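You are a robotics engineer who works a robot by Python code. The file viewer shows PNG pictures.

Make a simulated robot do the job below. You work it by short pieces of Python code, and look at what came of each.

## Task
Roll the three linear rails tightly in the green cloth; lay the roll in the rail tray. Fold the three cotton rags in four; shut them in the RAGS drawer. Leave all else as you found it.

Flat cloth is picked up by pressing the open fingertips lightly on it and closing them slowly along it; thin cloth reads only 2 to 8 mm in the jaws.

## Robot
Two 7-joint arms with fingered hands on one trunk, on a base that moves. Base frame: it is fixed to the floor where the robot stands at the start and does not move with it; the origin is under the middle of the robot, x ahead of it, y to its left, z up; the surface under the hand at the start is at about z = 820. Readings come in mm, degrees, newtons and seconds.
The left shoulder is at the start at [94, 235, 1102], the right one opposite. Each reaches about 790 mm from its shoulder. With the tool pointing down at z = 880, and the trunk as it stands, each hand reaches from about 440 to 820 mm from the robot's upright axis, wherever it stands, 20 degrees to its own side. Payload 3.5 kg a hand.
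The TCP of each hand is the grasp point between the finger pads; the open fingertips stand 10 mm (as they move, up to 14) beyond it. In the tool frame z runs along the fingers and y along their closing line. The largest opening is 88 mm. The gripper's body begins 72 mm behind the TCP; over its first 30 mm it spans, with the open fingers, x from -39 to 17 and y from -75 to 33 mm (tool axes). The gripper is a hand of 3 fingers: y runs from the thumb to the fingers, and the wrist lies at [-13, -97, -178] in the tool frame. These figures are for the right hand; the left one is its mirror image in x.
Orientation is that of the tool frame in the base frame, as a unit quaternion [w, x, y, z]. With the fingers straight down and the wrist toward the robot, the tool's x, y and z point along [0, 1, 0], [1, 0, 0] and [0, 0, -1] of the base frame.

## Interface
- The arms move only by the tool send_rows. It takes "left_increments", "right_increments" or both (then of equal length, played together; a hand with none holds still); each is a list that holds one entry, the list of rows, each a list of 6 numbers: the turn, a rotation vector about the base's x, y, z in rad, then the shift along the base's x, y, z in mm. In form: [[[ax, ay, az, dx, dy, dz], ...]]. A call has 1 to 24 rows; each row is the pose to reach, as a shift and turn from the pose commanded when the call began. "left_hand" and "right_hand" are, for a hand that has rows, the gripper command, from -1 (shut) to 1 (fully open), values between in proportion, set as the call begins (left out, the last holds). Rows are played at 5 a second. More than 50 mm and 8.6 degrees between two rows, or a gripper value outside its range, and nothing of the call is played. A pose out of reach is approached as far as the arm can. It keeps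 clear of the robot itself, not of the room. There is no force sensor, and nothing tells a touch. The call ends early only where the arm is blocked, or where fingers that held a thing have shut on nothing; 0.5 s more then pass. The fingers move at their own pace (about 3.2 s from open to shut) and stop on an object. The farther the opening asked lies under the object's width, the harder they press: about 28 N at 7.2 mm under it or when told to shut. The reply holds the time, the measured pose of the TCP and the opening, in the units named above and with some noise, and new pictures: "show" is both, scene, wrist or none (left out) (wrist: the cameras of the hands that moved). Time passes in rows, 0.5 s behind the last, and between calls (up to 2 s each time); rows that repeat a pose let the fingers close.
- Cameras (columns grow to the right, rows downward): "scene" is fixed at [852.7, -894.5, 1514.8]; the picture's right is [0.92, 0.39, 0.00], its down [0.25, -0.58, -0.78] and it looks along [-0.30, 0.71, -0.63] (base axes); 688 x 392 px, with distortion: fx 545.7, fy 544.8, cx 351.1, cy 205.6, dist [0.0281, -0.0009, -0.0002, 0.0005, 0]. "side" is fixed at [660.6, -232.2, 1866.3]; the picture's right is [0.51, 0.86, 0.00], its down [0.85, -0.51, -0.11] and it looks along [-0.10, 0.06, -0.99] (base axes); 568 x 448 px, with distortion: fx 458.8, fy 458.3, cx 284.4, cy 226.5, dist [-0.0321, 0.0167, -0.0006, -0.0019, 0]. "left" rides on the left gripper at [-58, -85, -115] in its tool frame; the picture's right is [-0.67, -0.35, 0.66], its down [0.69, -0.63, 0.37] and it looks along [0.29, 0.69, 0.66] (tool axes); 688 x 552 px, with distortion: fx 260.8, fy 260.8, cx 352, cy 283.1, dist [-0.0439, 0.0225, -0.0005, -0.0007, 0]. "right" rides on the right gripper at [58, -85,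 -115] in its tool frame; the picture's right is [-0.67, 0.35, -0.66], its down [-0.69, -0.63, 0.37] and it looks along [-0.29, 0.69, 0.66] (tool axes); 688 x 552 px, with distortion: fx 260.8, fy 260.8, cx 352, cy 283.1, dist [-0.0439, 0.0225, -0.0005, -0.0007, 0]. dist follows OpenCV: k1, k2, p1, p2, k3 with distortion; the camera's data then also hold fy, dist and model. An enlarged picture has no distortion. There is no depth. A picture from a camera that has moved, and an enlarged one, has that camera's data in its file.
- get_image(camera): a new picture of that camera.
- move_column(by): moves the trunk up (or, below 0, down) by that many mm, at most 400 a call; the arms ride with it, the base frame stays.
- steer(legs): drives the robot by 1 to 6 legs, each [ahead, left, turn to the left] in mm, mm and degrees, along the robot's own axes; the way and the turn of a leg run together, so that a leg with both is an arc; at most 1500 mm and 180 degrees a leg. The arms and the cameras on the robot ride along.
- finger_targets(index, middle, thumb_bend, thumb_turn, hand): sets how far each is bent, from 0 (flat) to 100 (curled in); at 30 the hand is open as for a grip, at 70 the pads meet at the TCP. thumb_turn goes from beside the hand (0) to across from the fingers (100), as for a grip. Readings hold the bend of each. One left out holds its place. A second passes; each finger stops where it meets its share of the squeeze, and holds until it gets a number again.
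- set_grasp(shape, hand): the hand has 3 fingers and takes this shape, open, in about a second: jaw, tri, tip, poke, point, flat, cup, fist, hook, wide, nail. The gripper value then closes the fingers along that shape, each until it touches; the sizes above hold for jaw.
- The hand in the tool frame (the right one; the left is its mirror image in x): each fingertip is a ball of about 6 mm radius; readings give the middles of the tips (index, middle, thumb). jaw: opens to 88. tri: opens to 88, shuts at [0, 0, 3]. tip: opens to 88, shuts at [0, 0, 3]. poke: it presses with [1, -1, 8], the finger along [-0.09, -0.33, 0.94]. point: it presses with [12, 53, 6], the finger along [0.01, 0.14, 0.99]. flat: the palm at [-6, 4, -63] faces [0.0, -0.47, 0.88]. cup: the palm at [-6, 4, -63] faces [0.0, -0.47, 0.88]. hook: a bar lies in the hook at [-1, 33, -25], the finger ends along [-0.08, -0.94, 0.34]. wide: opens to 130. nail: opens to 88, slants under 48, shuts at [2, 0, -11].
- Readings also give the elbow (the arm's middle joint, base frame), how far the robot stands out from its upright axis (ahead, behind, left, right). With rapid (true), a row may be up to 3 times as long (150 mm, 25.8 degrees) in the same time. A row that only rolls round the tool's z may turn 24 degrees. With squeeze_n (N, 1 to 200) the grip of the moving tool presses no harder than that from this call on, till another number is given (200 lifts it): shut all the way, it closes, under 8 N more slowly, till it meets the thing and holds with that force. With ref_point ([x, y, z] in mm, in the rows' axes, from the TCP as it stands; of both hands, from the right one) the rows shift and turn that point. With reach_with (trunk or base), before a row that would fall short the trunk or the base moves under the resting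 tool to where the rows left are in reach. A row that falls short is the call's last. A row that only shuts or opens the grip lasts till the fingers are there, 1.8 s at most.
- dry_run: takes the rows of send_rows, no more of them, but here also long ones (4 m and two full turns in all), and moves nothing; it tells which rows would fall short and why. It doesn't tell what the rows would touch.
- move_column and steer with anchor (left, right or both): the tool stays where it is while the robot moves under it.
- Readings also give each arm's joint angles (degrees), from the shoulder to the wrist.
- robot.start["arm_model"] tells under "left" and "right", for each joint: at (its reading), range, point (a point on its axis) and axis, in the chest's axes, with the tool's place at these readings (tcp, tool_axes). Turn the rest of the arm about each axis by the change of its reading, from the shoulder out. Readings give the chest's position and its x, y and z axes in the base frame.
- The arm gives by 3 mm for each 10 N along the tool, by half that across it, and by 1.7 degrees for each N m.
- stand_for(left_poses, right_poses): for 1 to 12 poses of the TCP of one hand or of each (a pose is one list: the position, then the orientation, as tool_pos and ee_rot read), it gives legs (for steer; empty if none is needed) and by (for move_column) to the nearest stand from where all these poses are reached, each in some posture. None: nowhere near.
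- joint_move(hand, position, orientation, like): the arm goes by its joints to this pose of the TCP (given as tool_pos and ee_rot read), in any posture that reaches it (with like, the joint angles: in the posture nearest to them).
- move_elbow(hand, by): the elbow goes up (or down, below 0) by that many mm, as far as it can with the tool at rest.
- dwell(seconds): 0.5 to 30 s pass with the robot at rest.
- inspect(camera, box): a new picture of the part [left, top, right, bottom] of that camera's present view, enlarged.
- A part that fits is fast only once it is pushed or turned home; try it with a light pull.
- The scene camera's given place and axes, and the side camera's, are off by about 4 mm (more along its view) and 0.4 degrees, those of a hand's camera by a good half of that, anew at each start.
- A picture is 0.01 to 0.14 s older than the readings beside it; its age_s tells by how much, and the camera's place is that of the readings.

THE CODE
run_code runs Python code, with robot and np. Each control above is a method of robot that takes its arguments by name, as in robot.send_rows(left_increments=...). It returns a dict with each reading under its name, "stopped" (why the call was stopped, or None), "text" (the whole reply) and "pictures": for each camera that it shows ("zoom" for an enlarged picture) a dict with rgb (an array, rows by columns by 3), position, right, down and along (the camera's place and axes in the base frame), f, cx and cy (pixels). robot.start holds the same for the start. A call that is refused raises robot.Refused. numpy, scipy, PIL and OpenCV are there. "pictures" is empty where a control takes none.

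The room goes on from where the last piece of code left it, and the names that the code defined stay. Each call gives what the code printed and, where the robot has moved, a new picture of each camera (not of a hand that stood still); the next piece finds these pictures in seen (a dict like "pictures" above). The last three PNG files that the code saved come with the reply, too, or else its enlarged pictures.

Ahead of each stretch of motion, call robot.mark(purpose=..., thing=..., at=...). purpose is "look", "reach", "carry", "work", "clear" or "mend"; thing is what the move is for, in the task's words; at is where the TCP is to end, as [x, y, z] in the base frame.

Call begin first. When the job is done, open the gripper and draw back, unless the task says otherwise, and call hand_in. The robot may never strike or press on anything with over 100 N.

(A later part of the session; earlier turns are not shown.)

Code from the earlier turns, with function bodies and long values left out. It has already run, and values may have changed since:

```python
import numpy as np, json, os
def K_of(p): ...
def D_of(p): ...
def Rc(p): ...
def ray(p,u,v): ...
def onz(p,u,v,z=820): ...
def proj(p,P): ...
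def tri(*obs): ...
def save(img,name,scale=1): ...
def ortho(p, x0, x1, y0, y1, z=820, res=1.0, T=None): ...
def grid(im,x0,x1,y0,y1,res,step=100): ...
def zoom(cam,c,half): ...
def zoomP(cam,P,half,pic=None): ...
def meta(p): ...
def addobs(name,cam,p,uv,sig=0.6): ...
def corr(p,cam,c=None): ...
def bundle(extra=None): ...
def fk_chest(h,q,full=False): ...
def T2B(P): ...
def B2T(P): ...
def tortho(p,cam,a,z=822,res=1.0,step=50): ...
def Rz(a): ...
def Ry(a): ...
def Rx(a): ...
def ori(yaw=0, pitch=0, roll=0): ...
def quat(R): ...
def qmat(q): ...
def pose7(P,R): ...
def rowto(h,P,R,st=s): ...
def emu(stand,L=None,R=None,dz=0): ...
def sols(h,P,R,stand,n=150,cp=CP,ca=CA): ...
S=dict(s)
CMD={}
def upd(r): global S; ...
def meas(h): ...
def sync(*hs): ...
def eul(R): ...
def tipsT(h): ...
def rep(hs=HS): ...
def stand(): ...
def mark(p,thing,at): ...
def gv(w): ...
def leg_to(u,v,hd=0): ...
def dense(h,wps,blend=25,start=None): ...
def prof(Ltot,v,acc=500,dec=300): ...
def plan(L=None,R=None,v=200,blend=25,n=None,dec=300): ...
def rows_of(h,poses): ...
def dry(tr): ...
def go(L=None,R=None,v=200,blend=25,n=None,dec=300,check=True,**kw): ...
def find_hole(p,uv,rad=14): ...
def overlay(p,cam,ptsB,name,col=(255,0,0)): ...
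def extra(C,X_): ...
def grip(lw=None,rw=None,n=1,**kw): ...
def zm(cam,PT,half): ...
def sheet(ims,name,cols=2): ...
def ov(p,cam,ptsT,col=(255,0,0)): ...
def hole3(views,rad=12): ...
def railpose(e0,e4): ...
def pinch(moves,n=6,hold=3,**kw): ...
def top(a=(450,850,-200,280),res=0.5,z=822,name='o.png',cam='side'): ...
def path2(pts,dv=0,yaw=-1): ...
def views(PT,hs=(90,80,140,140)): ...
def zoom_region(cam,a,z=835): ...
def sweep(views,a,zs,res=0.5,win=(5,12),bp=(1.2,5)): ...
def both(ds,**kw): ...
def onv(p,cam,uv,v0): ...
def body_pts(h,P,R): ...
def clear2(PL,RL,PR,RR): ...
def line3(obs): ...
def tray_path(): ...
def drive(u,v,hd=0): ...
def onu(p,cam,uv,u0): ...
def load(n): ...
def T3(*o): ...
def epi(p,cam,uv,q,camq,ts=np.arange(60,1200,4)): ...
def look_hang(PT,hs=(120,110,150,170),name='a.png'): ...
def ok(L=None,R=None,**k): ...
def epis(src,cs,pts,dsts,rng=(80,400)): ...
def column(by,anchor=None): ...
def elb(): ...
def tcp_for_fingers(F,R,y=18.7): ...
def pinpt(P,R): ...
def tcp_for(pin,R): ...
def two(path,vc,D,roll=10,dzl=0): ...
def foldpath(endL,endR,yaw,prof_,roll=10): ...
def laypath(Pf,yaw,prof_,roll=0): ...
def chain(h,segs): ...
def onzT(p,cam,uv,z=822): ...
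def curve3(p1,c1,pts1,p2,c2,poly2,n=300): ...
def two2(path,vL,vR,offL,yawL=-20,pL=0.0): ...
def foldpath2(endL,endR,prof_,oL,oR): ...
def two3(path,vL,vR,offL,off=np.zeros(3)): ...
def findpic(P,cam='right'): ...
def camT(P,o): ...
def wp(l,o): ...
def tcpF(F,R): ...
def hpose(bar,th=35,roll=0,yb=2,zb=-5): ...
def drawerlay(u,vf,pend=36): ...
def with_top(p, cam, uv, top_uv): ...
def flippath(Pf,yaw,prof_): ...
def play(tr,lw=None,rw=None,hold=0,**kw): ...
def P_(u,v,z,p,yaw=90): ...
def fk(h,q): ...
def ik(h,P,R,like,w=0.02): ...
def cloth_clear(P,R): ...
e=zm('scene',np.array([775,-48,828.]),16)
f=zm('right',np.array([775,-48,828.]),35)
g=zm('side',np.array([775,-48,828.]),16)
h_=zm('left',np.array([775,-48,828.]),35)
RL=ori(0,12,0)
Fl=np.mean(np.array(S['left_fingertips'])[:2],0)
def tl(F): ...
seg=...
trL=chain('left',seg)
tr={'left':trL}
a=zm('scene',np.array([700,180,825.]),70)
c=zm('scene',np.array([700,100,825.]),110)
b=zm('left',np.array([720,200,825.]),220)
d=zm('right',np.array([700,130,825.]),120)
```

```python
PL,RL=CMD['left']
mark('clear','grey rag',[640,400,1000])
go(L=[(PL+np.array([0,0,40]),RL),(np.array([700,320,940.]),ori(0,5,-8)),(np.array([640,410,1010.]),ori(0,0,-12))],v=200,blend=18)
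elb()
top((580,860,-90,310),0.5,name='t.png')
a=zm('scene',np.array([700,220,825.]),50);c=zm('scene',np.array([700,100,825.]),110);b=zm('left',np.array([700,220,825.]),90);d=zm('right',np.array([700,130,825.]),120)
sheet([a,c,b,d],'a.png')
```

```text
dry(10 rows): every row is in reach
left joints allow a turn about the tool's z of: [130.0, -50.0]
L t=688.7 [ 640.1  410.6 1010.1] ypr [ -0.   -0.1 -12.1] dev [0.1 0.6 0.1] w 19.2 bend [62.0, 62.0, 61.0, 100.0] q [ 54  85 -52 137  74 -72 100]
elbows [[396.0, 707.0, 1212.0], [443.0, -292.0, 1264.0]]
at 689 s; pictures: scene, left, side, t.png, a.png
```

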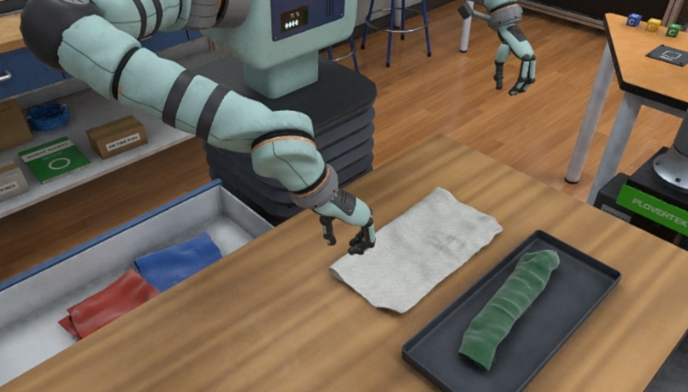

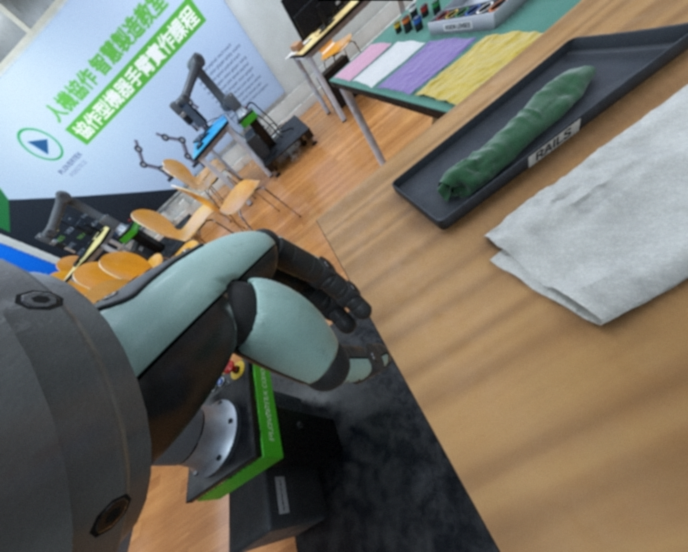

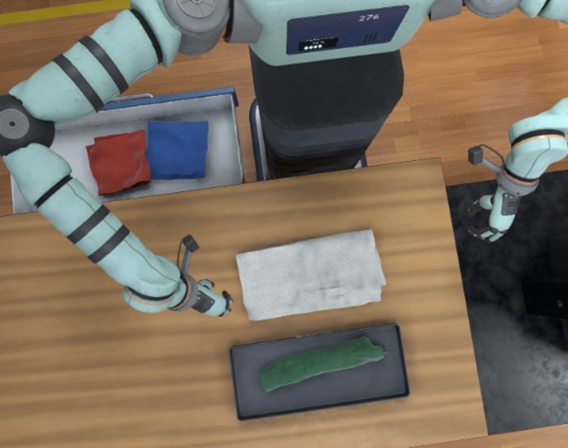

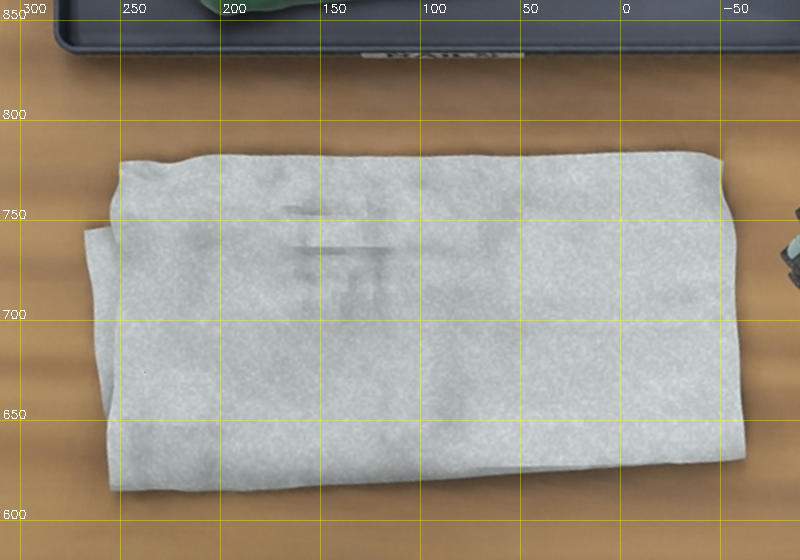

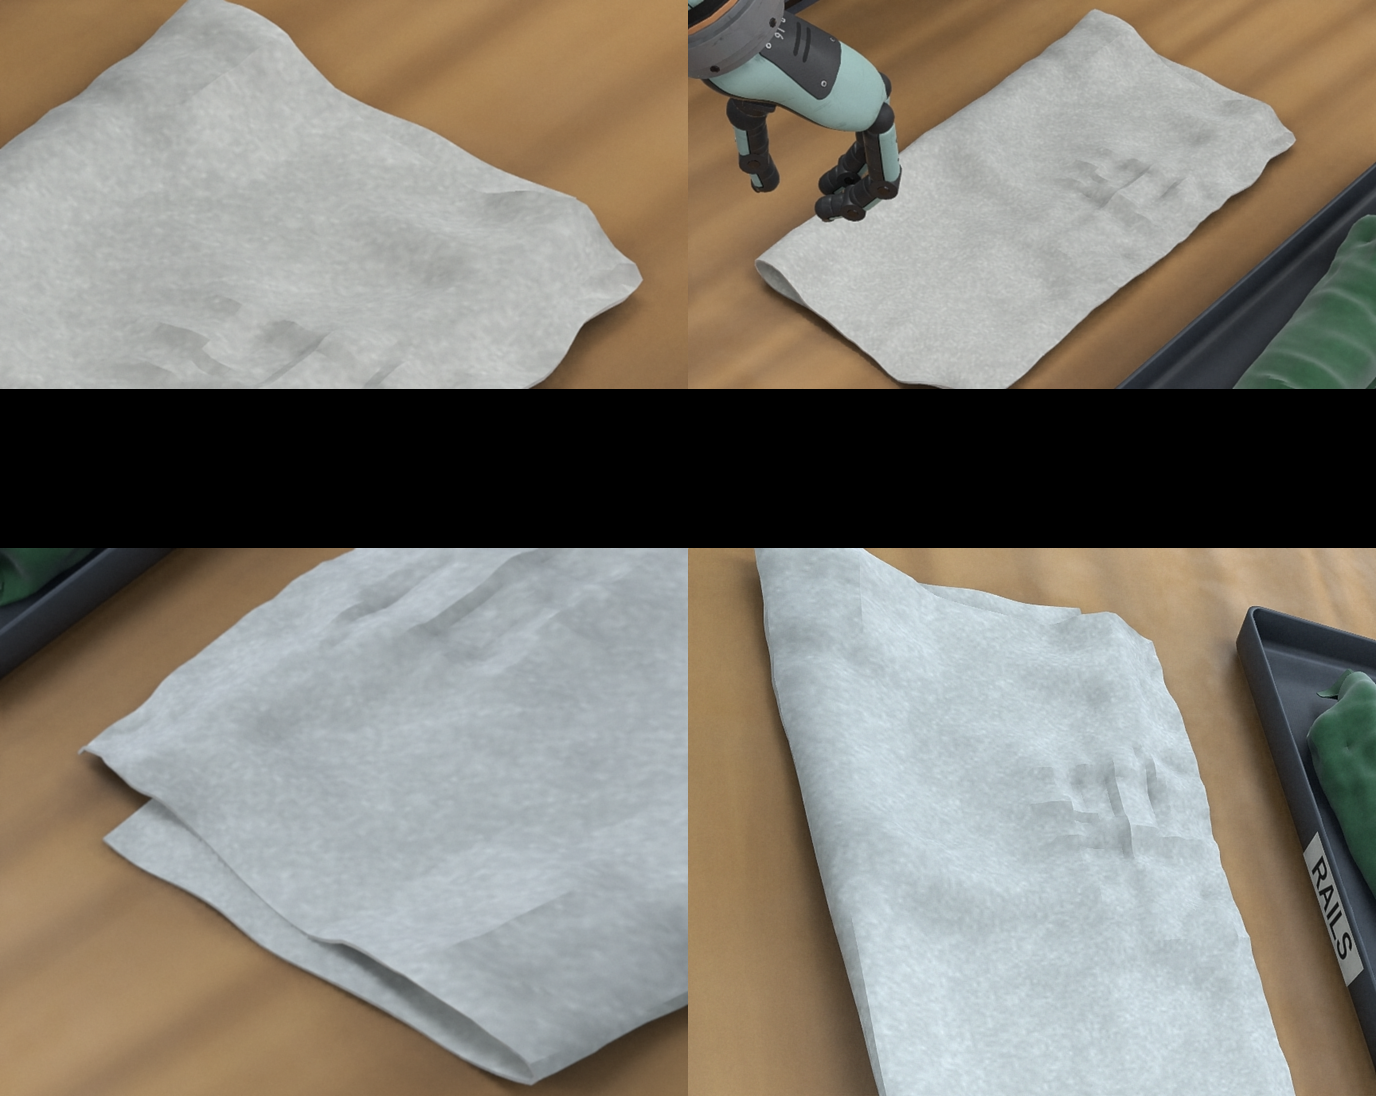

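```python
RG=ori(93,-0.8,0)
PG=np.array([691.5,211+2.5,829.8])
seg=[([(np.array([698,60,935.]),ori(72,4,3)),(PG+np.array([0,-8,60]),RG),(PG+np.array([0,0,22]),RG)],dict(v=220,dec=400)),([(PG,RG)],dict(v=40,dec=200))]
trR=chain('right',seg);tr={'right':trR};print(dry(tr))
q=np.array(S['right_joint angles'])
for k in range(len(trR)): q,e=ik('right',*trR[k],q)
print(np.round(q),round(e,1),np.round(fk('right',q)[2][3]))
full=[(PG,RG),P_(690,170,900,8),P_(690,90,1010,14),P_(680,30,1100,16),P_(560,-200,1100,18),P_(400,-340,1090,18),P_(345,-385,1000,18),P_(340,-405,965,18),P_(340,-470,935,20),P_(340,-550,870,22),P_(340,-620,805,24),P_(340,-560,805,24),P_(340,-510,775,18),P_(340,-488,730,12)]
for w in full:
    q,e=ik('right',*w,q);print(np.round(w[0]),np.round(q),round(e,1),np.round(fk('right',q)[2][3]))
print(robot.dry_run(right_increments=[rows_of('right',[(PG+np.array([0,0,60]),RG)]+full)])['text'])
im=top((200,500,-640,-200),0.6,z=705,name='t.png')
```

```text
dry(15 rows): every row is in reach
True
[ 73.  30. -86.  74. 121. -46. -39.] 0.0 [ 557. -103. 1115.]
[692. 214. 830.] [ 73.  30. -86.  74. 121. -46. -39.] 0.0 [ 557. -103. 1115.]
[690. 174. 902.] [ 86.  39. -91.  87. 119. -51. -20.] 0.0 [ 566. -129. 1194.]
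[ 690.   94. 1012.] [ 97.  54. -90.  97. 132. -66. -18.] 0.0 [ 538. -184. 1272.]
[ 680.   34. 1102.] [105.  66. -89.  99. 145. -80. -18.] 0.0 [ 499. -221. 1318.]
[ 560. -196. 1102.] [101. 109. -92. 116. 153. -95. -39.] 0.0 [ 302. -328. 1308.]
[ 400. -336. 1092.] [  99.  142.  -97.  115.  160. -114.  -61.] 0.0 [ 135. -300. 1283.]
[ 345. -381. 1002.] [  97.  147. -115.  110.  145.  -99.  -85.] 0.0 [ 112. -288. 1272.]
[ 340. -401.  967.] [ 102.  145. -124.  104.  141.  -95.  -91.] 0.0 [ 121. -296. 1259.]
[ 340. -466.  937.] [ 112.  138. -136.   85.  141.  -93. -103.] 0.0 [ 156. -316. 1244.]
[ 340. -546.  871.] [ 170.  147. -147.   36.  113. -121. -113.] 17.4 [ 246. -320. 1133.]
[ 340. -616.  806.] [ 170.  147. -147.   27.  105. -101. -133.] 70.8 [ 246. -320. 1133.]
[ 340. -556.  806.] [ 170.  147. -147.   28.  112. -112. -127.] 68.4 [ 246. -320. 1133.]
[ 340. -506.  777.] [ 170.  147. -147.   24.  120. -121. -124.] 105.0 [ 246. -320. 1133.]
[ 340. -484.  732.] [ 170.  147. -147.   19.  124. -124. -126.] 148.0 [ 246. -320. 1133.]
right hand would fall short: row 12, 13 (row 12: the arm is stretched; short by 41.0 mm and 1.0 degrees; another posture of the arm reaches the last pose; with reach_with the robot looks for a place from which the rows are in reach)
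right fingertips at the last pose, as now bent (base frame): [[124.0, -565.0, 726.0], [137.0, -570.0, 726.0], [117.0, -595.0, 733.0]]
at 689 s; pictures: scene, side, t.png
```

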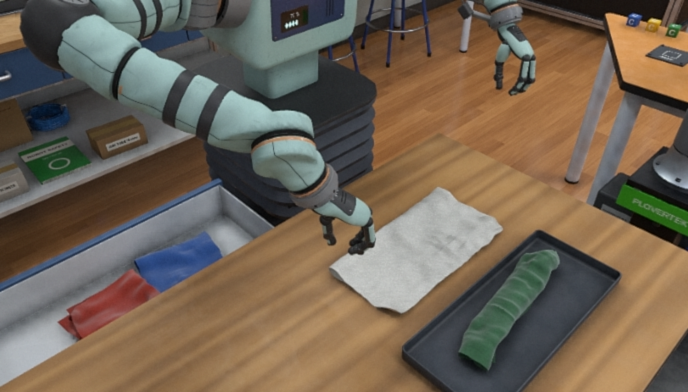

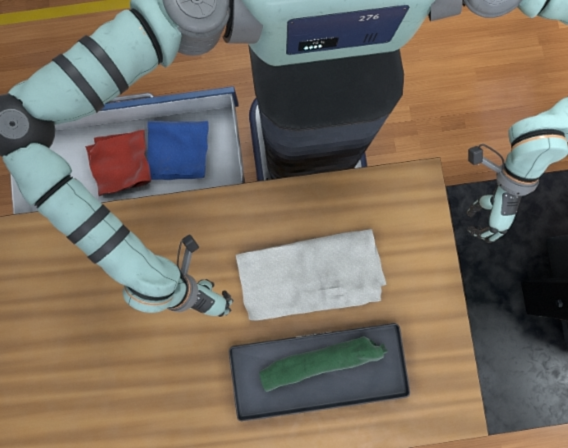

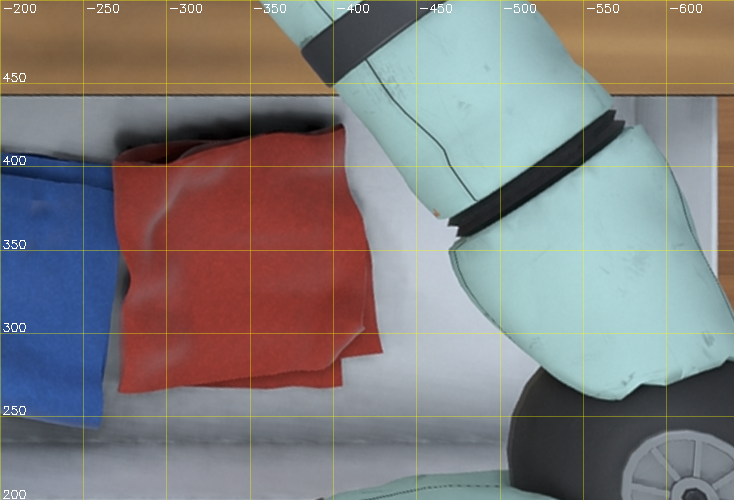

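```python
print(S['trunk travel'] if 'trunk travel' in S else [k for k in S],S['chest position'],S['chest axes'])
print(robot.start.get('chest position'),robot.start.get('chest axes'),robot.start.get('trunk travel'))
c0=list(S['chest position'])
for dz in(0,-100):
    S['chest position']=[c0[0],c0[1],c0[2]+dz]
    for like in([60,30,-55,80,130,-60,-40],[40,30,-25,80,140,-60,-40]):
        q=np.array(like,float);print('dz',dz)
        for w in full:
            q,e=ik('right',*w,q);print('  ',np.round(w[0]),np.round(q),round(e,1),np.round(fk('right',q)[2][3]))
S['chest position']=c0
```

```text
['stopped', 'text', 'clock', 'left_tool_pos', 'left_ee_rot', 'left_width', 'left_shape', 'left_bend', 'left_fingertips', 'left_joint angles', 'left_elbow', 'right_tool_pos', 'right_ee_rot', 'right_width', 'right_shape', 'right_bend', 'right_fingertips', 'right_joint angles', 'right_elbow', 'trunk travel left (down, up)', 'robot x, y, heading', 'stands out', 'chest position', 'chest axes', 'pictures', 'arm_model', "left joints allow a turn about the tool's z of", "right joints allow a turn about the tool's z of", 'taken', 'stopped in row 9 (right hand)', 'right hand out of reach, approached as far as the arm can', 'stopped in row 17 (right hand)', 'left hand out of reach, approached as far as the arm can'] [277.5, 91.3, 1200.0] [[0.9172, -0.3885, -0.0885], [0.39, 0.9208, 0.0001], [0.0814, -0.0346, 0.9961]]
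[35.3, -0.6, 1095.6] [[0.9783, 0.0001, -0.2072], [0.0, 1.0, 0.0006], [0.2072, -0.0005, 0.9783]] None
dz 0
   [692. 214. 830.] [ 63.  27. -69.  74. 109. -59. -32.] 0.0 [ 537. -106. 1070.]
   [690. 174. 902.] [ 73.  37. -72.  87. 110. -67. -13.] 0.0 [ 553. -139. 1135.]
   [ 690.   94. 1012.] [ 84.  52. -71.  96. 125. -81.  -8.] 0.0 [ 539. -193. 1216.]
   [ 680.   34. 1102.] [ 91.  64. -69.  99. 140. -93.  -8.] 0.0 [ 509. -229. 1270.]
   [ 560. -196. 1102.] [ 85. 109. -75. 115. 154. -95. -38.] 0.0 [ 302. -329. 1306.]
   [ 400. -336. 1092.] [  87.  142.  -92.  115.  160. -107.  -68.] 0.0 [ 137. -292. 1310.]
   [ 345. -381. 1002.] [  95.  146. -114.  110.  146.  -97.  -86.] 0.0 [ 114. -288. 1279.]
   [ 340. -401.  967.] [ 100.  144. -123.  104.  142.  -93.  -93.] 0.0 [ 123. -297. 1266.]
   [ 340. -466.  937.] [ 109.  137. -136.   86.  142.  -91. -105.] 0.0 [ 159. -317. 1252.]
   [ 340. -546.  871.] [ 170.  147. -147.   36.  113. -121. -113.] 17.4 [ 246. -320. 1133.]
   [ 340. -616.  806.] [ 170.  147. -147.   27.  105. -101. -133.] 70.8 [ 246. -320. 1133.]
   [ 340. -556.  806.] [ 170.  147. -147.   28.  112. -112. -127.] 68.4 [ 246. -320. 1133.]
   [ 340. -506.  777.] [ 170.  147. -147.   24.  120. -121. -124.] 105.0 [ 246. -320. 1133.]
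   [ 340. -484.  732.] [ 170.  147. -147.   19.  124. -124. -126.] 148.0 [ 246. -320. 1133.]
dz 0
   [692. 214. 830.] [ 55.  22. -54.  73. 100. -72. -29.] 0.0 [ 516.  -96. 1032.]
   [690. 174. 902.] [ 63.  32. -57.  87. 104. -81.  -9.] 0.0 [ 537. -132. 1085.]
   [ 690.   94. 1012.] [ 74.  48. -56.  96. 122. -94.  -2.] 0.0 [ 538. -189. 1168.]
   [ 680.   34. 1102.] [  82.   60.  -54.   99.  138. -104.    0.] 0.0 [ 517. -226. 1230.]
   [ 560. -196. 1102.] [ 72. 109. -62. 115. 155. -95. -38.] 0.0 [ 302. -329. 1305.]
   [ 400. -336. 1092.] [  79.  142.  -87.  115.  162. -102.  -73.] 0.0 [ 142. -286. 1330.]
   [ 345. -381. 1002.] [  85.  144. -111.  110.  148.  -90.  -93.] 0.0 [ 125. -286. 1306.]
   [ 340. -401.  967.] [  88.  141. -120.  104.  145.  -85.  -99.] 0.0 [ 138. -298. 1295.]
   [ 340. -466.  937.] [  95.  132. -132.   86.  149.  -82. -112.] 0.0 [ 178. -319. 1281.]
   [ 340. -546.  871.] [  84.  113. -147.   73.  164.  -59. -137.] 33.7 [ 263. -336. 1282.]
   [ 340. -616.  806.] [  12.   76.  -54.   11.  164.  -91. -141.] 22.4 [ 305. -331. 1103.]
   [ 340. -556.  806.] [  -5.   88.  -47.   44.  164.  -76. -135.] 0.0 [ 261. -348. 1163.]
   [ 340. -506.  777.] [  -9.   87.  -44.   53.  164.  -74. -133.] 0.0 [ 251. -348. 1161.]
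   [ 340. -484.  732.] [  -2.   76.  -46.   39.  164.  -83. -133.] 0.0 [ 263. -336. 1105.]
dz -100
   [692. 214. 830.] [ 72.  34. -67.  85. 114. -65. -20.] 0.0 [ 555. -127. 1026.]
   [690. 174. 902.] [ 83.  42. -70.  92. 120. -75.  -6.] 0.0 [ 560. -147. 1094.]
   [ 690.   94. 1012.] [ 94.  55. -68.  94. 139. -92.  -4.] 0.0 [ 536. -188. 1170.]
   [ 680.   34. 1102.] [ 103.   64.  -68.   91.  155. -106.   -2.] 0.0 [ 505. -212. 1219.]
   [ 560. -196. 1102.] [ 169.  106. -147.  107.  164. -110.  -29.] 9.0 [ 299. -318. 1237.]
   [ 400. -336. 1092.] [  87.  145.  -75.  116.  164. -115.  -57.] 43.8 [ 125. -282. 1219.]
   [ 345. -381. 1002.] [  84.  147.  -93.  107.  164. -114.  -77.] 4.8 [ 115. -276. 1216.]
   [ 340. -401.  967.] [  89.  147. -101.  104.  158. -110.  -83.] 0.0 [ 114. -281. 1201.]
   [ 340. -466.  937.] [  94.  140. -111.   88.  154. -107.  -95.] 0.0 [ 146. -304. 1189.]
   [ 340. -546.  871.] [ 102.  122. -141.   61.  162.  -93. -122.] 0.0 [ 226. -333. 1177.]
   [ 340. -616.  806.] [  87.  113. -147.   62.  164.  -64. -138.] 53.9 [ 265. -336. 1182.]
   [ 340. -556.  806.] [  90.  116. -147.   68.  164.  -68. -134.] 19.7 [ 251. -335. 1183.]
   [ 340. -506.  777.] [  88.  117. -147.   77.  164.  -65. -133.] 21.7 [ 248. -335. 1184.]
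   [ 340. -484.  732.] [  82.  113. -147.   83.  164.  -55. -136.] 47.2 [ 266. -337. 1181.]
dz -100
   [692. 214. 830.] [ 63.  29. -52.  84. 107. -79. -15.] 0.0 [ 540. -115.  979.]
   [690. 174. 902.] [ 73.  37. -55.  91. 115. -89.  -0.] 0.0 [ 555. -140. 1045.]
   [ 690.   94. 1012.] [  85.   51.  -55.   94.  136. -103.    4.] 0.0 [ 544. -183. 1130.]
   [ 680.   34. 1102.] [  95.   60.  -55.   90.  153. -115.    6.] 0.0 [ 518. -209. 1189.]
   [ 560. -196. 1102.] [ 169.  106. -147.  107.  164. -110.  -29.] 9.0 [ 299. -318. 1237.]
   [ 400. -336. 1092.] [  87.  145.  -75.  116.  164. -115.  -57.] 43.8 [ 125. -282. 1219.]
   [ 345. -381. 1002.] [  84.  147.  -93.  107.  164. -114.  -77.] 4.8 [ 115. -276. 1216.]
   [ 340. -401.  967.] [  89.  147. -101.  104.  158. -110.  -83.] 0.0 [ 114. -281. 1201.]
   [ 340. -466.  937.] [  94.  140. -111.   88.  154. -107.  -95.] 0.0 [ 146. -304. 1189.]
   [ 340. -546.  871.] [ 102.  122. -141.   61.  162.  -93. -122.] 0.0 [ 226. -333. 1177.]
   [ 340. -616.  806.] [  87.  113. -147.   62.  164.  -64. -138.] 53.9 [ 265. -336. 1182.]
   [ 340. -556.  806.] [  90.  116. -147.   68.  164.  -68. -134.] 19.7 [ 251. -335. 1183.]
   [ 340. -506.  777.] [  88.  117. -147.   77.  164.  -65. -133.] 21.7 [ 248. -335. 1184.]
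   [ 340. -484.  732.] [  82.  113. -147.   83.  164.  -55. -136.] 47.2 [ 266. -337. 1181.]
at 689 s; pictures: none, as the robot has not moved
```

```python
def dr(ws,h='right'):
    t=robot.dry_run(**{h+'_increments':[rows_of(h,ws)]})['text']
    return '\n'.join(l for l in t.split('\n') if 'fingertips' not in l)
head=[(PG+np.array([0,0,60]),RG),(PG,RG),P_(690,170,900,8),P_(690,90,1010,14),P_(680,30,1090,16),P_(560,-200,1090,18),P_(400,-340,1080,18),P_(345,-385,1000,18)]
print('n head',len(head))
for name,tail in {
 'A':[P_(340,-405,965,18),P_(340,-470,935,20),P_(340,-540,875,22),P_(340,-570,845,24),P_(340,-598,820,26),P_(340,-560,812,26),P_(340,-510,775,24),P_(340,-488,730,22)],
 'B':[P_(340,-405,965,20),P_(340,-470,935,25),P_(340,-540,875,30),P_(340,-580,840,34),P_(340,-615,810,36),P_(340,-560,808,32),P_(340,-510,775,26),P_(340,-488,730,22)],
 'B2':[P_(340,-405,965,20),P_(340,-470,935,25),P_(340,-540,875,30),P_(340,-580,840,34),P_(340,-615,810,36),P_(340,-560,808,32),P_(340,-510,775,18),P_(340,-488,730,8)],
 'M':[P_(340,-480,990,18),P_(340,-560,950,20),P_(340,-510,925,18),P_(340,-450,865,14),P_(340,-400,800,10),P_(340,-450,795,10),P_(340,-500,765,10),P_(340,-515,730,10)],
 }.items():
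    print(name,dr(head+tail))
# yaw -90 version, pinching the right end
PG2=np.array([703,-5,829.8])
head2=[(PG2+np.array([0,0,60]),RG),(PG2,RG),P_(700,0,900,5),P_(690,20,1000,8),P_(680,10,1090,5,70),P_(600,-150,1090,-5,10),P_(450,-300,1085,-10,-45),P_(345,-385,1000,-10,-90)]
for p in(0,-12,12):
    tail=[P_(340,-405,965,p,-90),P_(340,-470,935,p,-90),P_(340,-540,875,p,-90),P_(340,-580,840,p,-90),P_(340,-615,810,p,-90),P_(340,-560,808,p,-90),P_(340,-510,775,p,-90),P_(340,-488,730,p,-90)]
    print('Y',p,dr(head2+tail))
```

```text
n head 8
A every row is in reach
B every row is in reach
B2 every row is in reach
M right hand would fall short: row 16 (row 16: the arm is stretched; short by 18.0 mm and 0.0 degrees; the last pose is in reach with the trunk moved by -150.0 mm; with reach_with the robot looks for a place from which the rows are in reach)
Y 0 right hand would fall short: row 7, 8, 9 (row 7: joint 1, 4 at its end (1 is at the shoulder); short by 109.0 mm and 28.0 degrees; another posture of the arm reaches the last pose; with reach_with the robot looks for a place from which the rows are in reach)
Y -12 right hand would fall short: row 7, 8, 9, 10 (row 7: joint 1, 4 at its end (1 is at the shoulder); short by 109.0 mm and 28.0 degrees; another posture of the arm reaches the last pose; with reach_with the robot looks for a place from which the rows are in reach)
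Y 12 right hand would fall short: row 7, 8, 9 (row 7: joint 1, 4 at its end (1 is at the shoulder); short by 109.0 mm and 28.0 degrees; another posture of the arm reaches the last pose; with reach_with the robot looks for a place from which the rows are in reach)
at 689 s; pictures: scene, side
```

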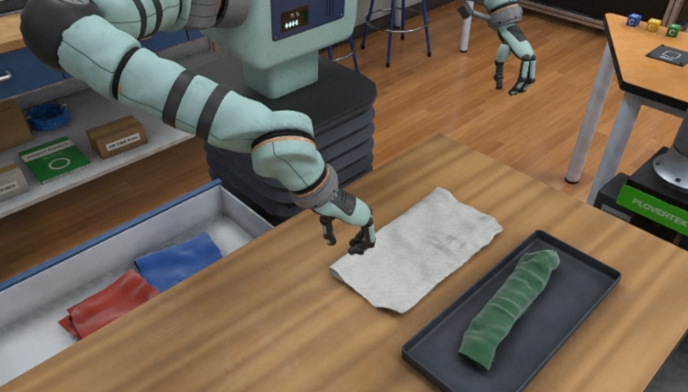

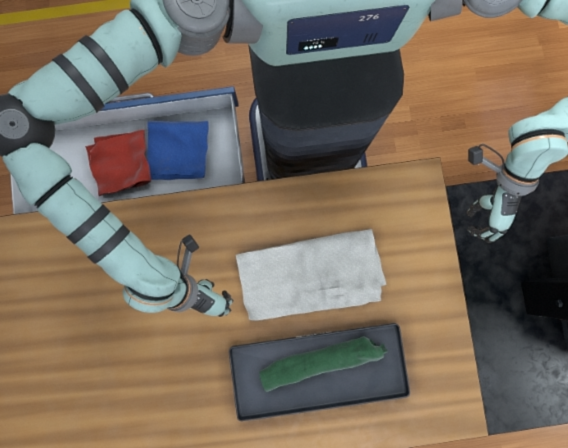

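```python
mark('reach','grey rag',PG)
trR=chain('right',seg);tr={'right':trR};assert dry(tr)
play(tr,rw=43);print(tipsT('right'));elb()
b0=zm('left',PG,70)
yv=RG[:,1].copy();yv[2]=0
pinch({'right':-21*yv+np.array([0,0,0.3])},n=8,hold=3)
print(S['right_fingertips'])
PT=PG+np.array([0,-20,5])
a=zm('scene',PT,55);c=zm('side',PT,55);b=zm('left',PT,70);d=zm('right',PT,150)
sheet([a,b0,b,d],'a.png')
```

```text
dry(15 rows): every row is in reach
right joints allow a turn about the tool's z of: [10.0, -60.0]
R t=692.1 [691.  212.7 831.8] ypr [92.7 -1.2 -0.2] dev [-0.5 -0.8  2. ] w 42.0 bend [51.0, 51.0, 51.0, 100.0] q [ 74  31 -86  76 120 -44 -38]
[[684.516 239.459 829.548]
 [698.921 239.738 829.102]
 [693.809 183.826 829.195]]
elbows [[396.0, 706.0, 1212.0], [558.0, -108.0, 1121.0]]
right joints allow a turn about the tool's z of: [10.0, -70.0]
R t=694.6 [691.6 192.1 832.8] ypr [92.8 -1.2 -0.3] dev [-1.  -0.4  2.7] w 0.0 bend [70.0, 70.0, 68.0, 100.0] q [ 72  34 -86  78 120 -45 -39]
[[5.3, 2.8, 3.3], [-9.1, 3.5, 4.2], [1.0, -8.9, 1.7]]
at 695 s; pictures: scene, right, side, a.png
```

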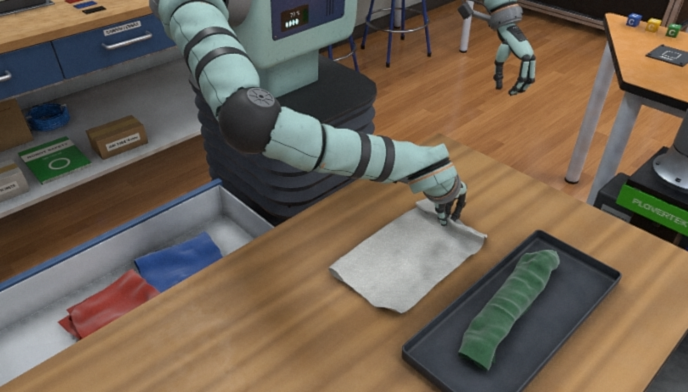

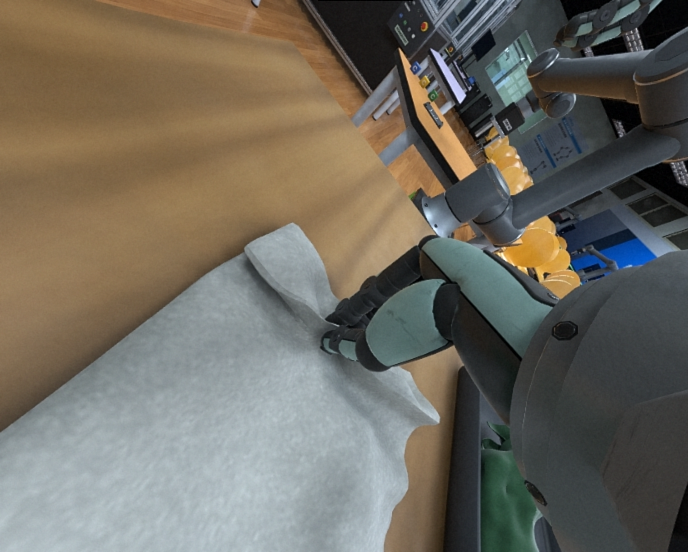

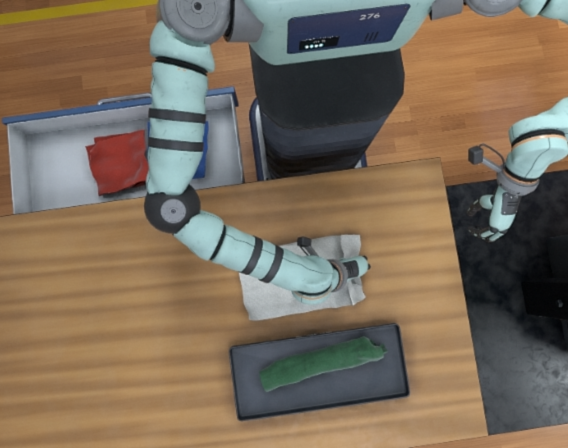

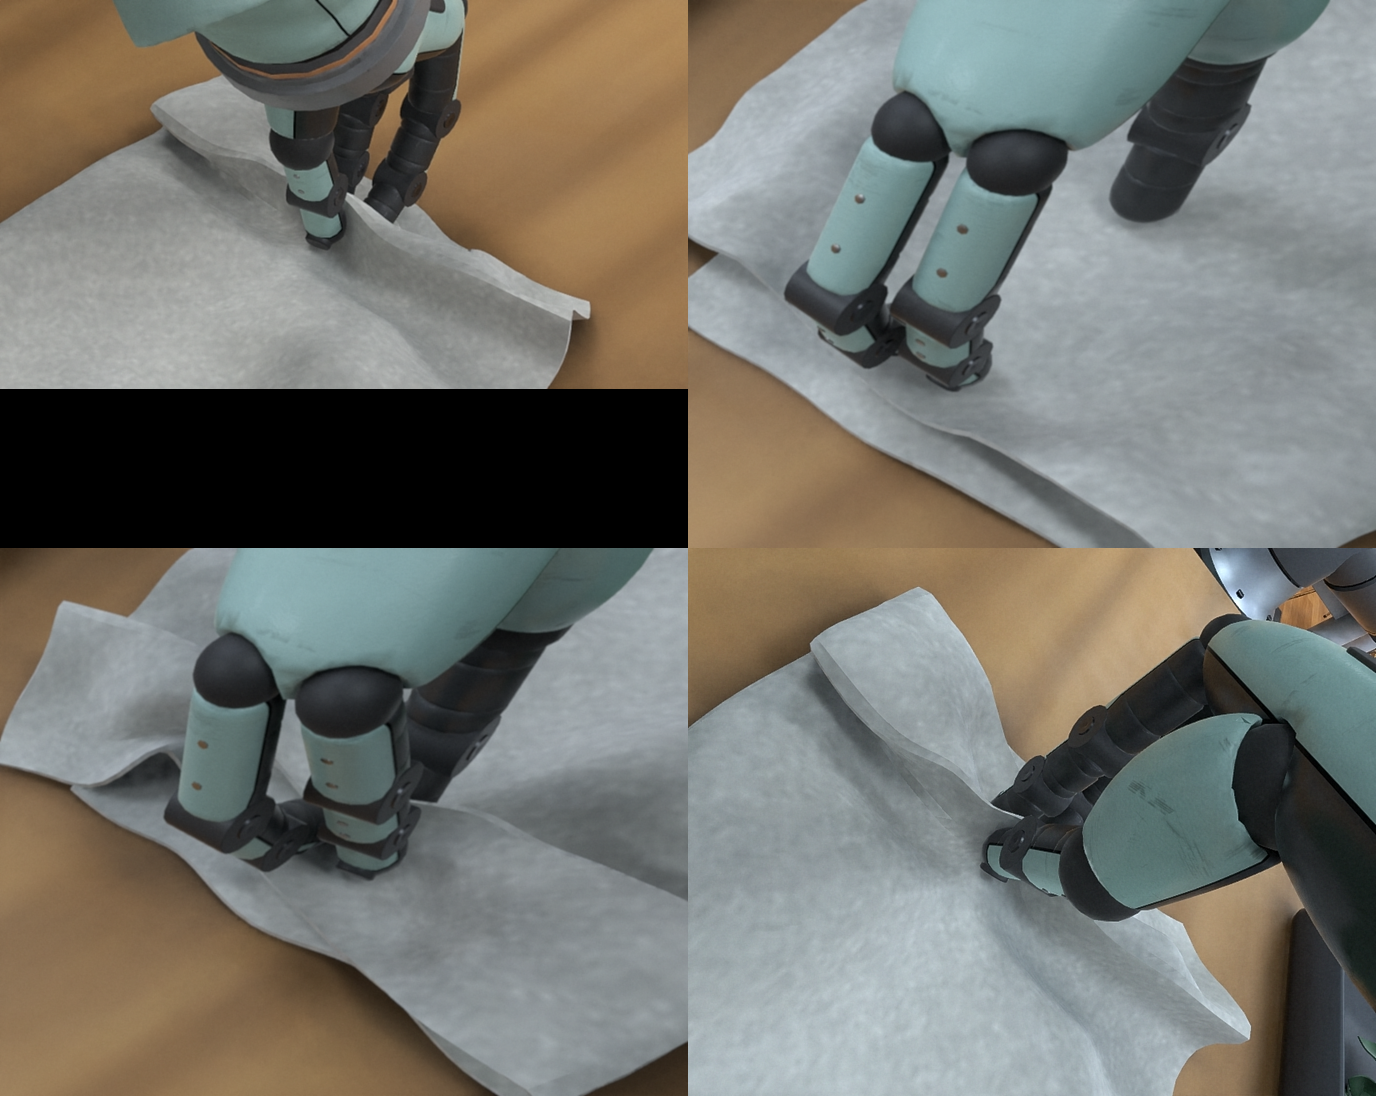

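```python
mark('carry','grey rag',[340,-488,730])
P,R=CMD['right']
Rw=[(P+np.array([0,-4,30]),R),P_(691,150,940,6,92),P_(690,80,1040,12,91),P_(660,-10,1105,15)]
go(R=Rw,v=150,dec=200);print(S['right_fingertips']);elb()
PT=np.array([660,-10,990.])
a=zm('scene',PT,150);c=zm('side',PT,80);b=zm('left',PT,130);d=zm('right',PT,200)
sheet([a,c,b,d],'a.png')
```

```text
dry(15 rows): every row is in reach
right joints allow a turn about the tool's z of: [170.0, -30.0]
R t=698.0 [ 659.4   -7.2 1107. ] ypr [90.2 14.4  0.1] dev [-0.6 -1.4  0. ] w 0.0 bend [70.0, 71.0, 68.0, 100.0] q [104  76 -87 106 147 -81 -21]
[[5.3, 2.8, 3.3], [-8.4, 2.7, 4.3], [1.0, -8.9, 1.7]]
elbows [[396.0, 706.0, 1211.0], [464.0, -257.0, 1318.0]]
at 698 s; pictures: scene, right, side, a.png
```

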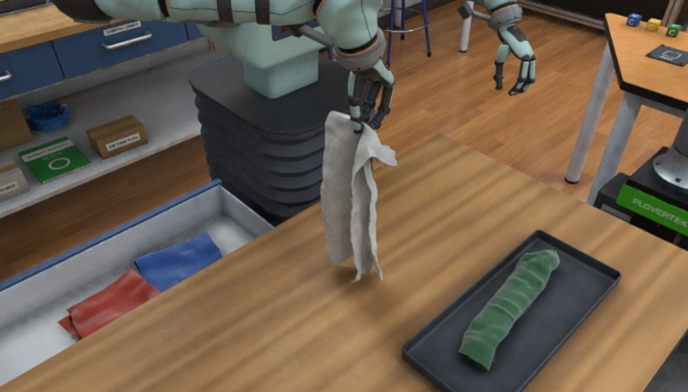

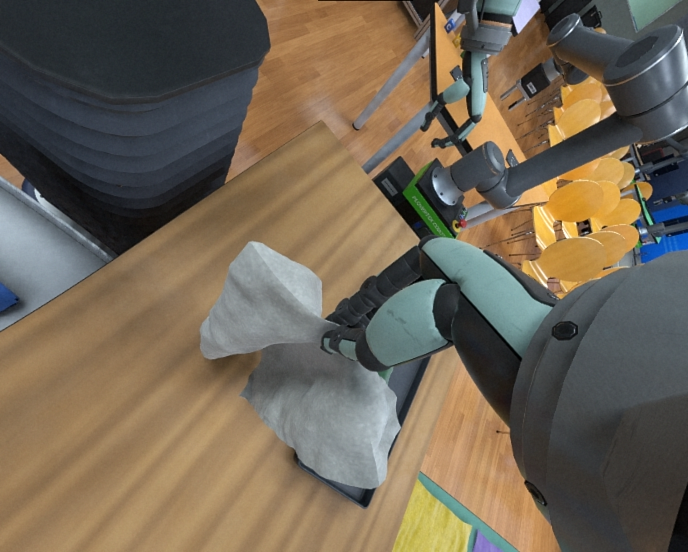

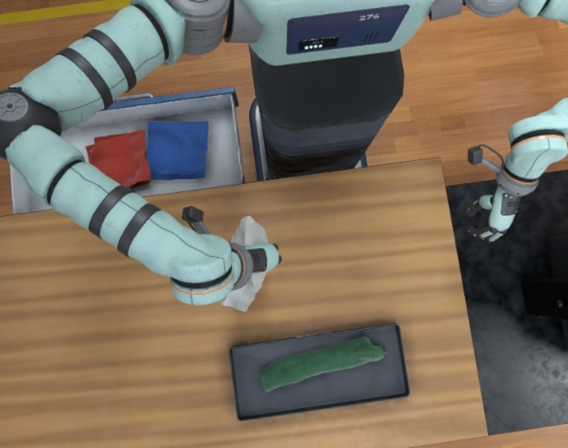

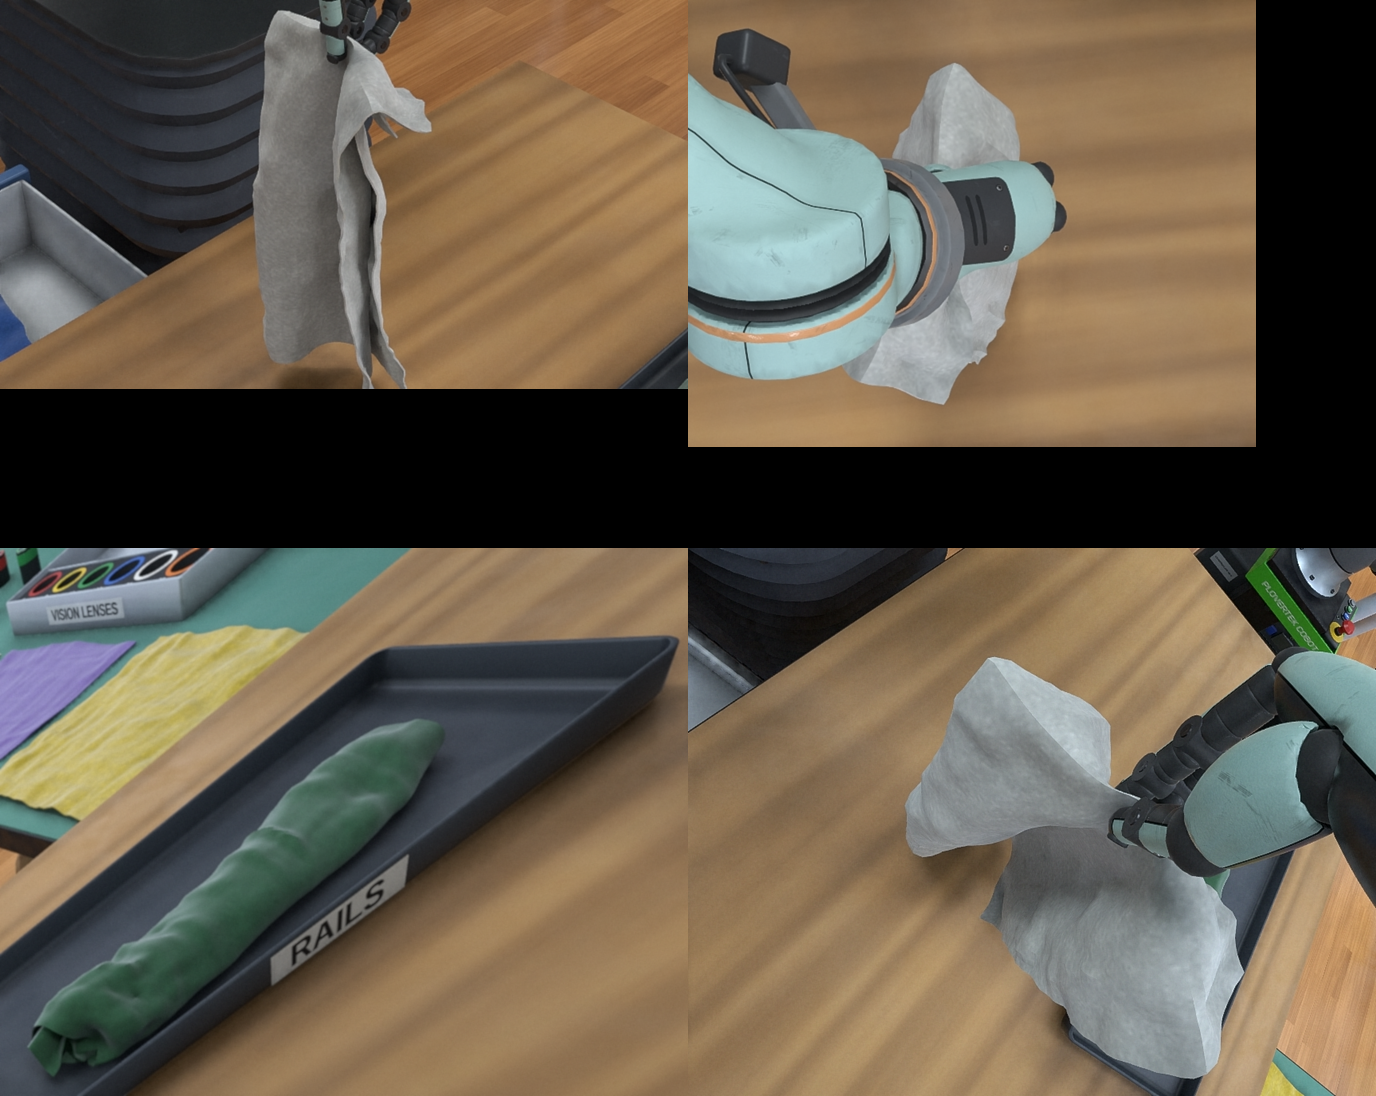

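```python
PT=np.array([660,-15,880.])
a=zm('scene',PT,60);c=zm('scene',np.array([660,-5,1060.]),70);d=zm('right',PT,85);b=robot.get_image(camera='left')['pictures']['left']
sheet([a,c,b,d],'a.png')
```

```text
at 701 s; pictures: a.png
```

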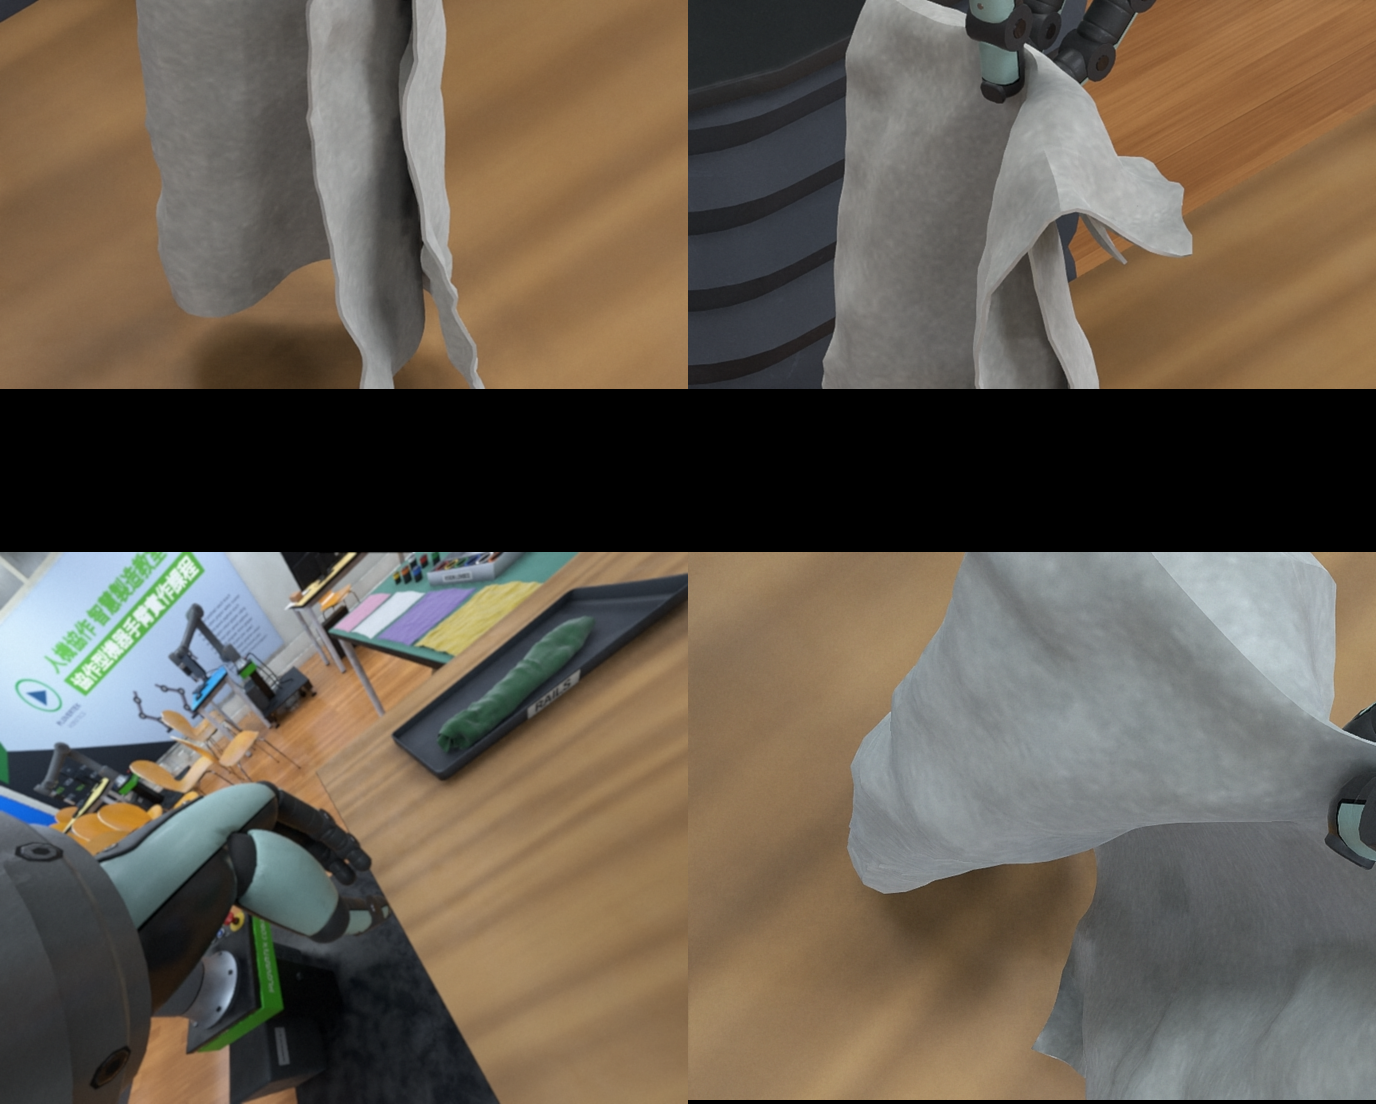

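```python
a2=zm('scene',np.array([670,-15,860.]),50)
save(a2['rgb'],'b.png')
print('tube side bottom edge')
E1=curve3(a,'scene',[(178,300),(190,314),(215,316),(245,305),(280,278),(305,264),(328,259)],d,'right',[(165,215),(161,280),(163,305),(178,332),(205,340),(240,328),(300,314),(360,306),(400,295),(440,280)])
print(T3((a2,'scene',(300,300)),(d,'right',(346,496))))
print(S['right_fingertips'])
```

```text
tube side bottom edge
   (178, 300) [163. 305.] [626.5 -53.7 840. ] 0.3
   (190, 314) [162. 256.] [616.5 -40.8 817.4] 0.0
   (215, 316) [204. 340.] [643.8 -54.8 846.4] 0.0
   (245, 305) [235. 330.] [648.7 -47.2 849.3] 0.1
   (280, 278) [274. 320.] [655.  -38.4 859. ] 0.1
   (305, 264) [299. 314.] [659.4 -32.6 863.9] 0.1
   (328, 259) [323. 311.] [664.2 -27.8 866.1] 0.1
(array([704.3, -66.9, 886.3]), array([0.4, 0.4]))
[[5.3, 2.8, 3.3], [-8.4, 2.7, 4.3], [1.0, -8.9, 1.7]]
at 701 s; pictures: b.png
```

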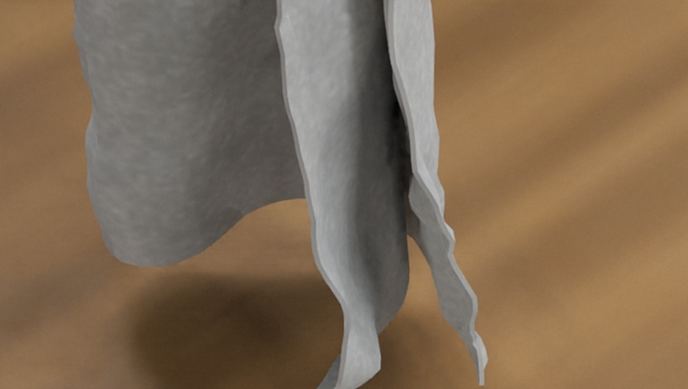

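```python
for p in(25,32,40):
  for v0 in(-330,-360):
    ws=[P_(590,-170,1110,p*0.7+5),P_(470,-310,1110,p),P_(385,v0-10,1100,p),P_(347,v0,1040,p),P_(345,v0,985,p),P_(345,-420,950,p),P_(345,-500,905,p),P_(345,-570,850,max(p,33)),P_(345,-612,812,max(p,36)),P_(345,-560,808,32),P_(345,-510,775,26),P_(345,-488,730,22)]
    print(p,v0,dr(ws))
```

```text
25 -330 every row is in reach
25 -360 every row is in reach
32 -330 every row is in reach
32 -360 every row is in reach
40 -330 every row is in reach
40 -360 every row is in reach
at 701 s; pictures: scene, side
```

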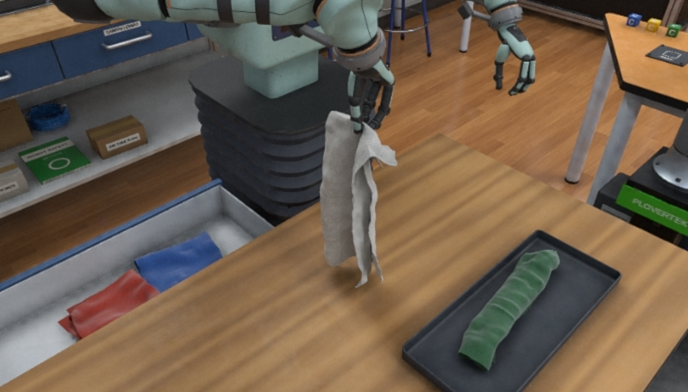

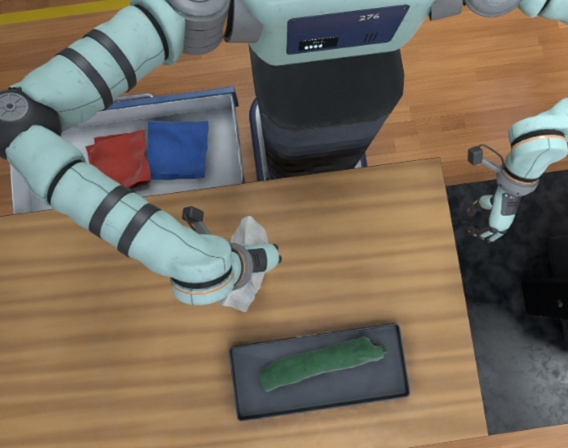

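```python
Rw=[P_(590,-170,1118,30),P_(470,-305,1118,38),P_(375,-340,1108,40),P_(347,-340,1025,40)]
go(R=Rw,v=190,dec=150,blend=40);print(S['right_fingertips']);elb()
PT=np.array([347,-350,880.])
a=zm('scene',PT,130);c=zm('side',PT,75);d=zm('right',PT,170);b=zm('left',PT,100)
sheet([a,c,b,d],'a.png')
```

```text
dry(19 rows): every row is in reach
right joints allow a turn about the tool's z of: [40.0, -80.0]
R t=706.3 [ 346.6 -337.4 1025.4] ypr [89.8 39.6 -0.2] dev [-0.4 -2.   0.4] w 0.0 bend [70.0, 71.0, 68.0, 100.0] q [ -48   57   64  135  138 -139  -32]
[[5.3, 2.8, 3.3], [-8.5, 3.8, 2.8], [1.0, -8.9, 1.7]]
elbows [[397.0, 707.0, 1210.0], [84.0, -294.0, 1138.0]]
at 707 s; pictures: scene, right, side, a.png
```

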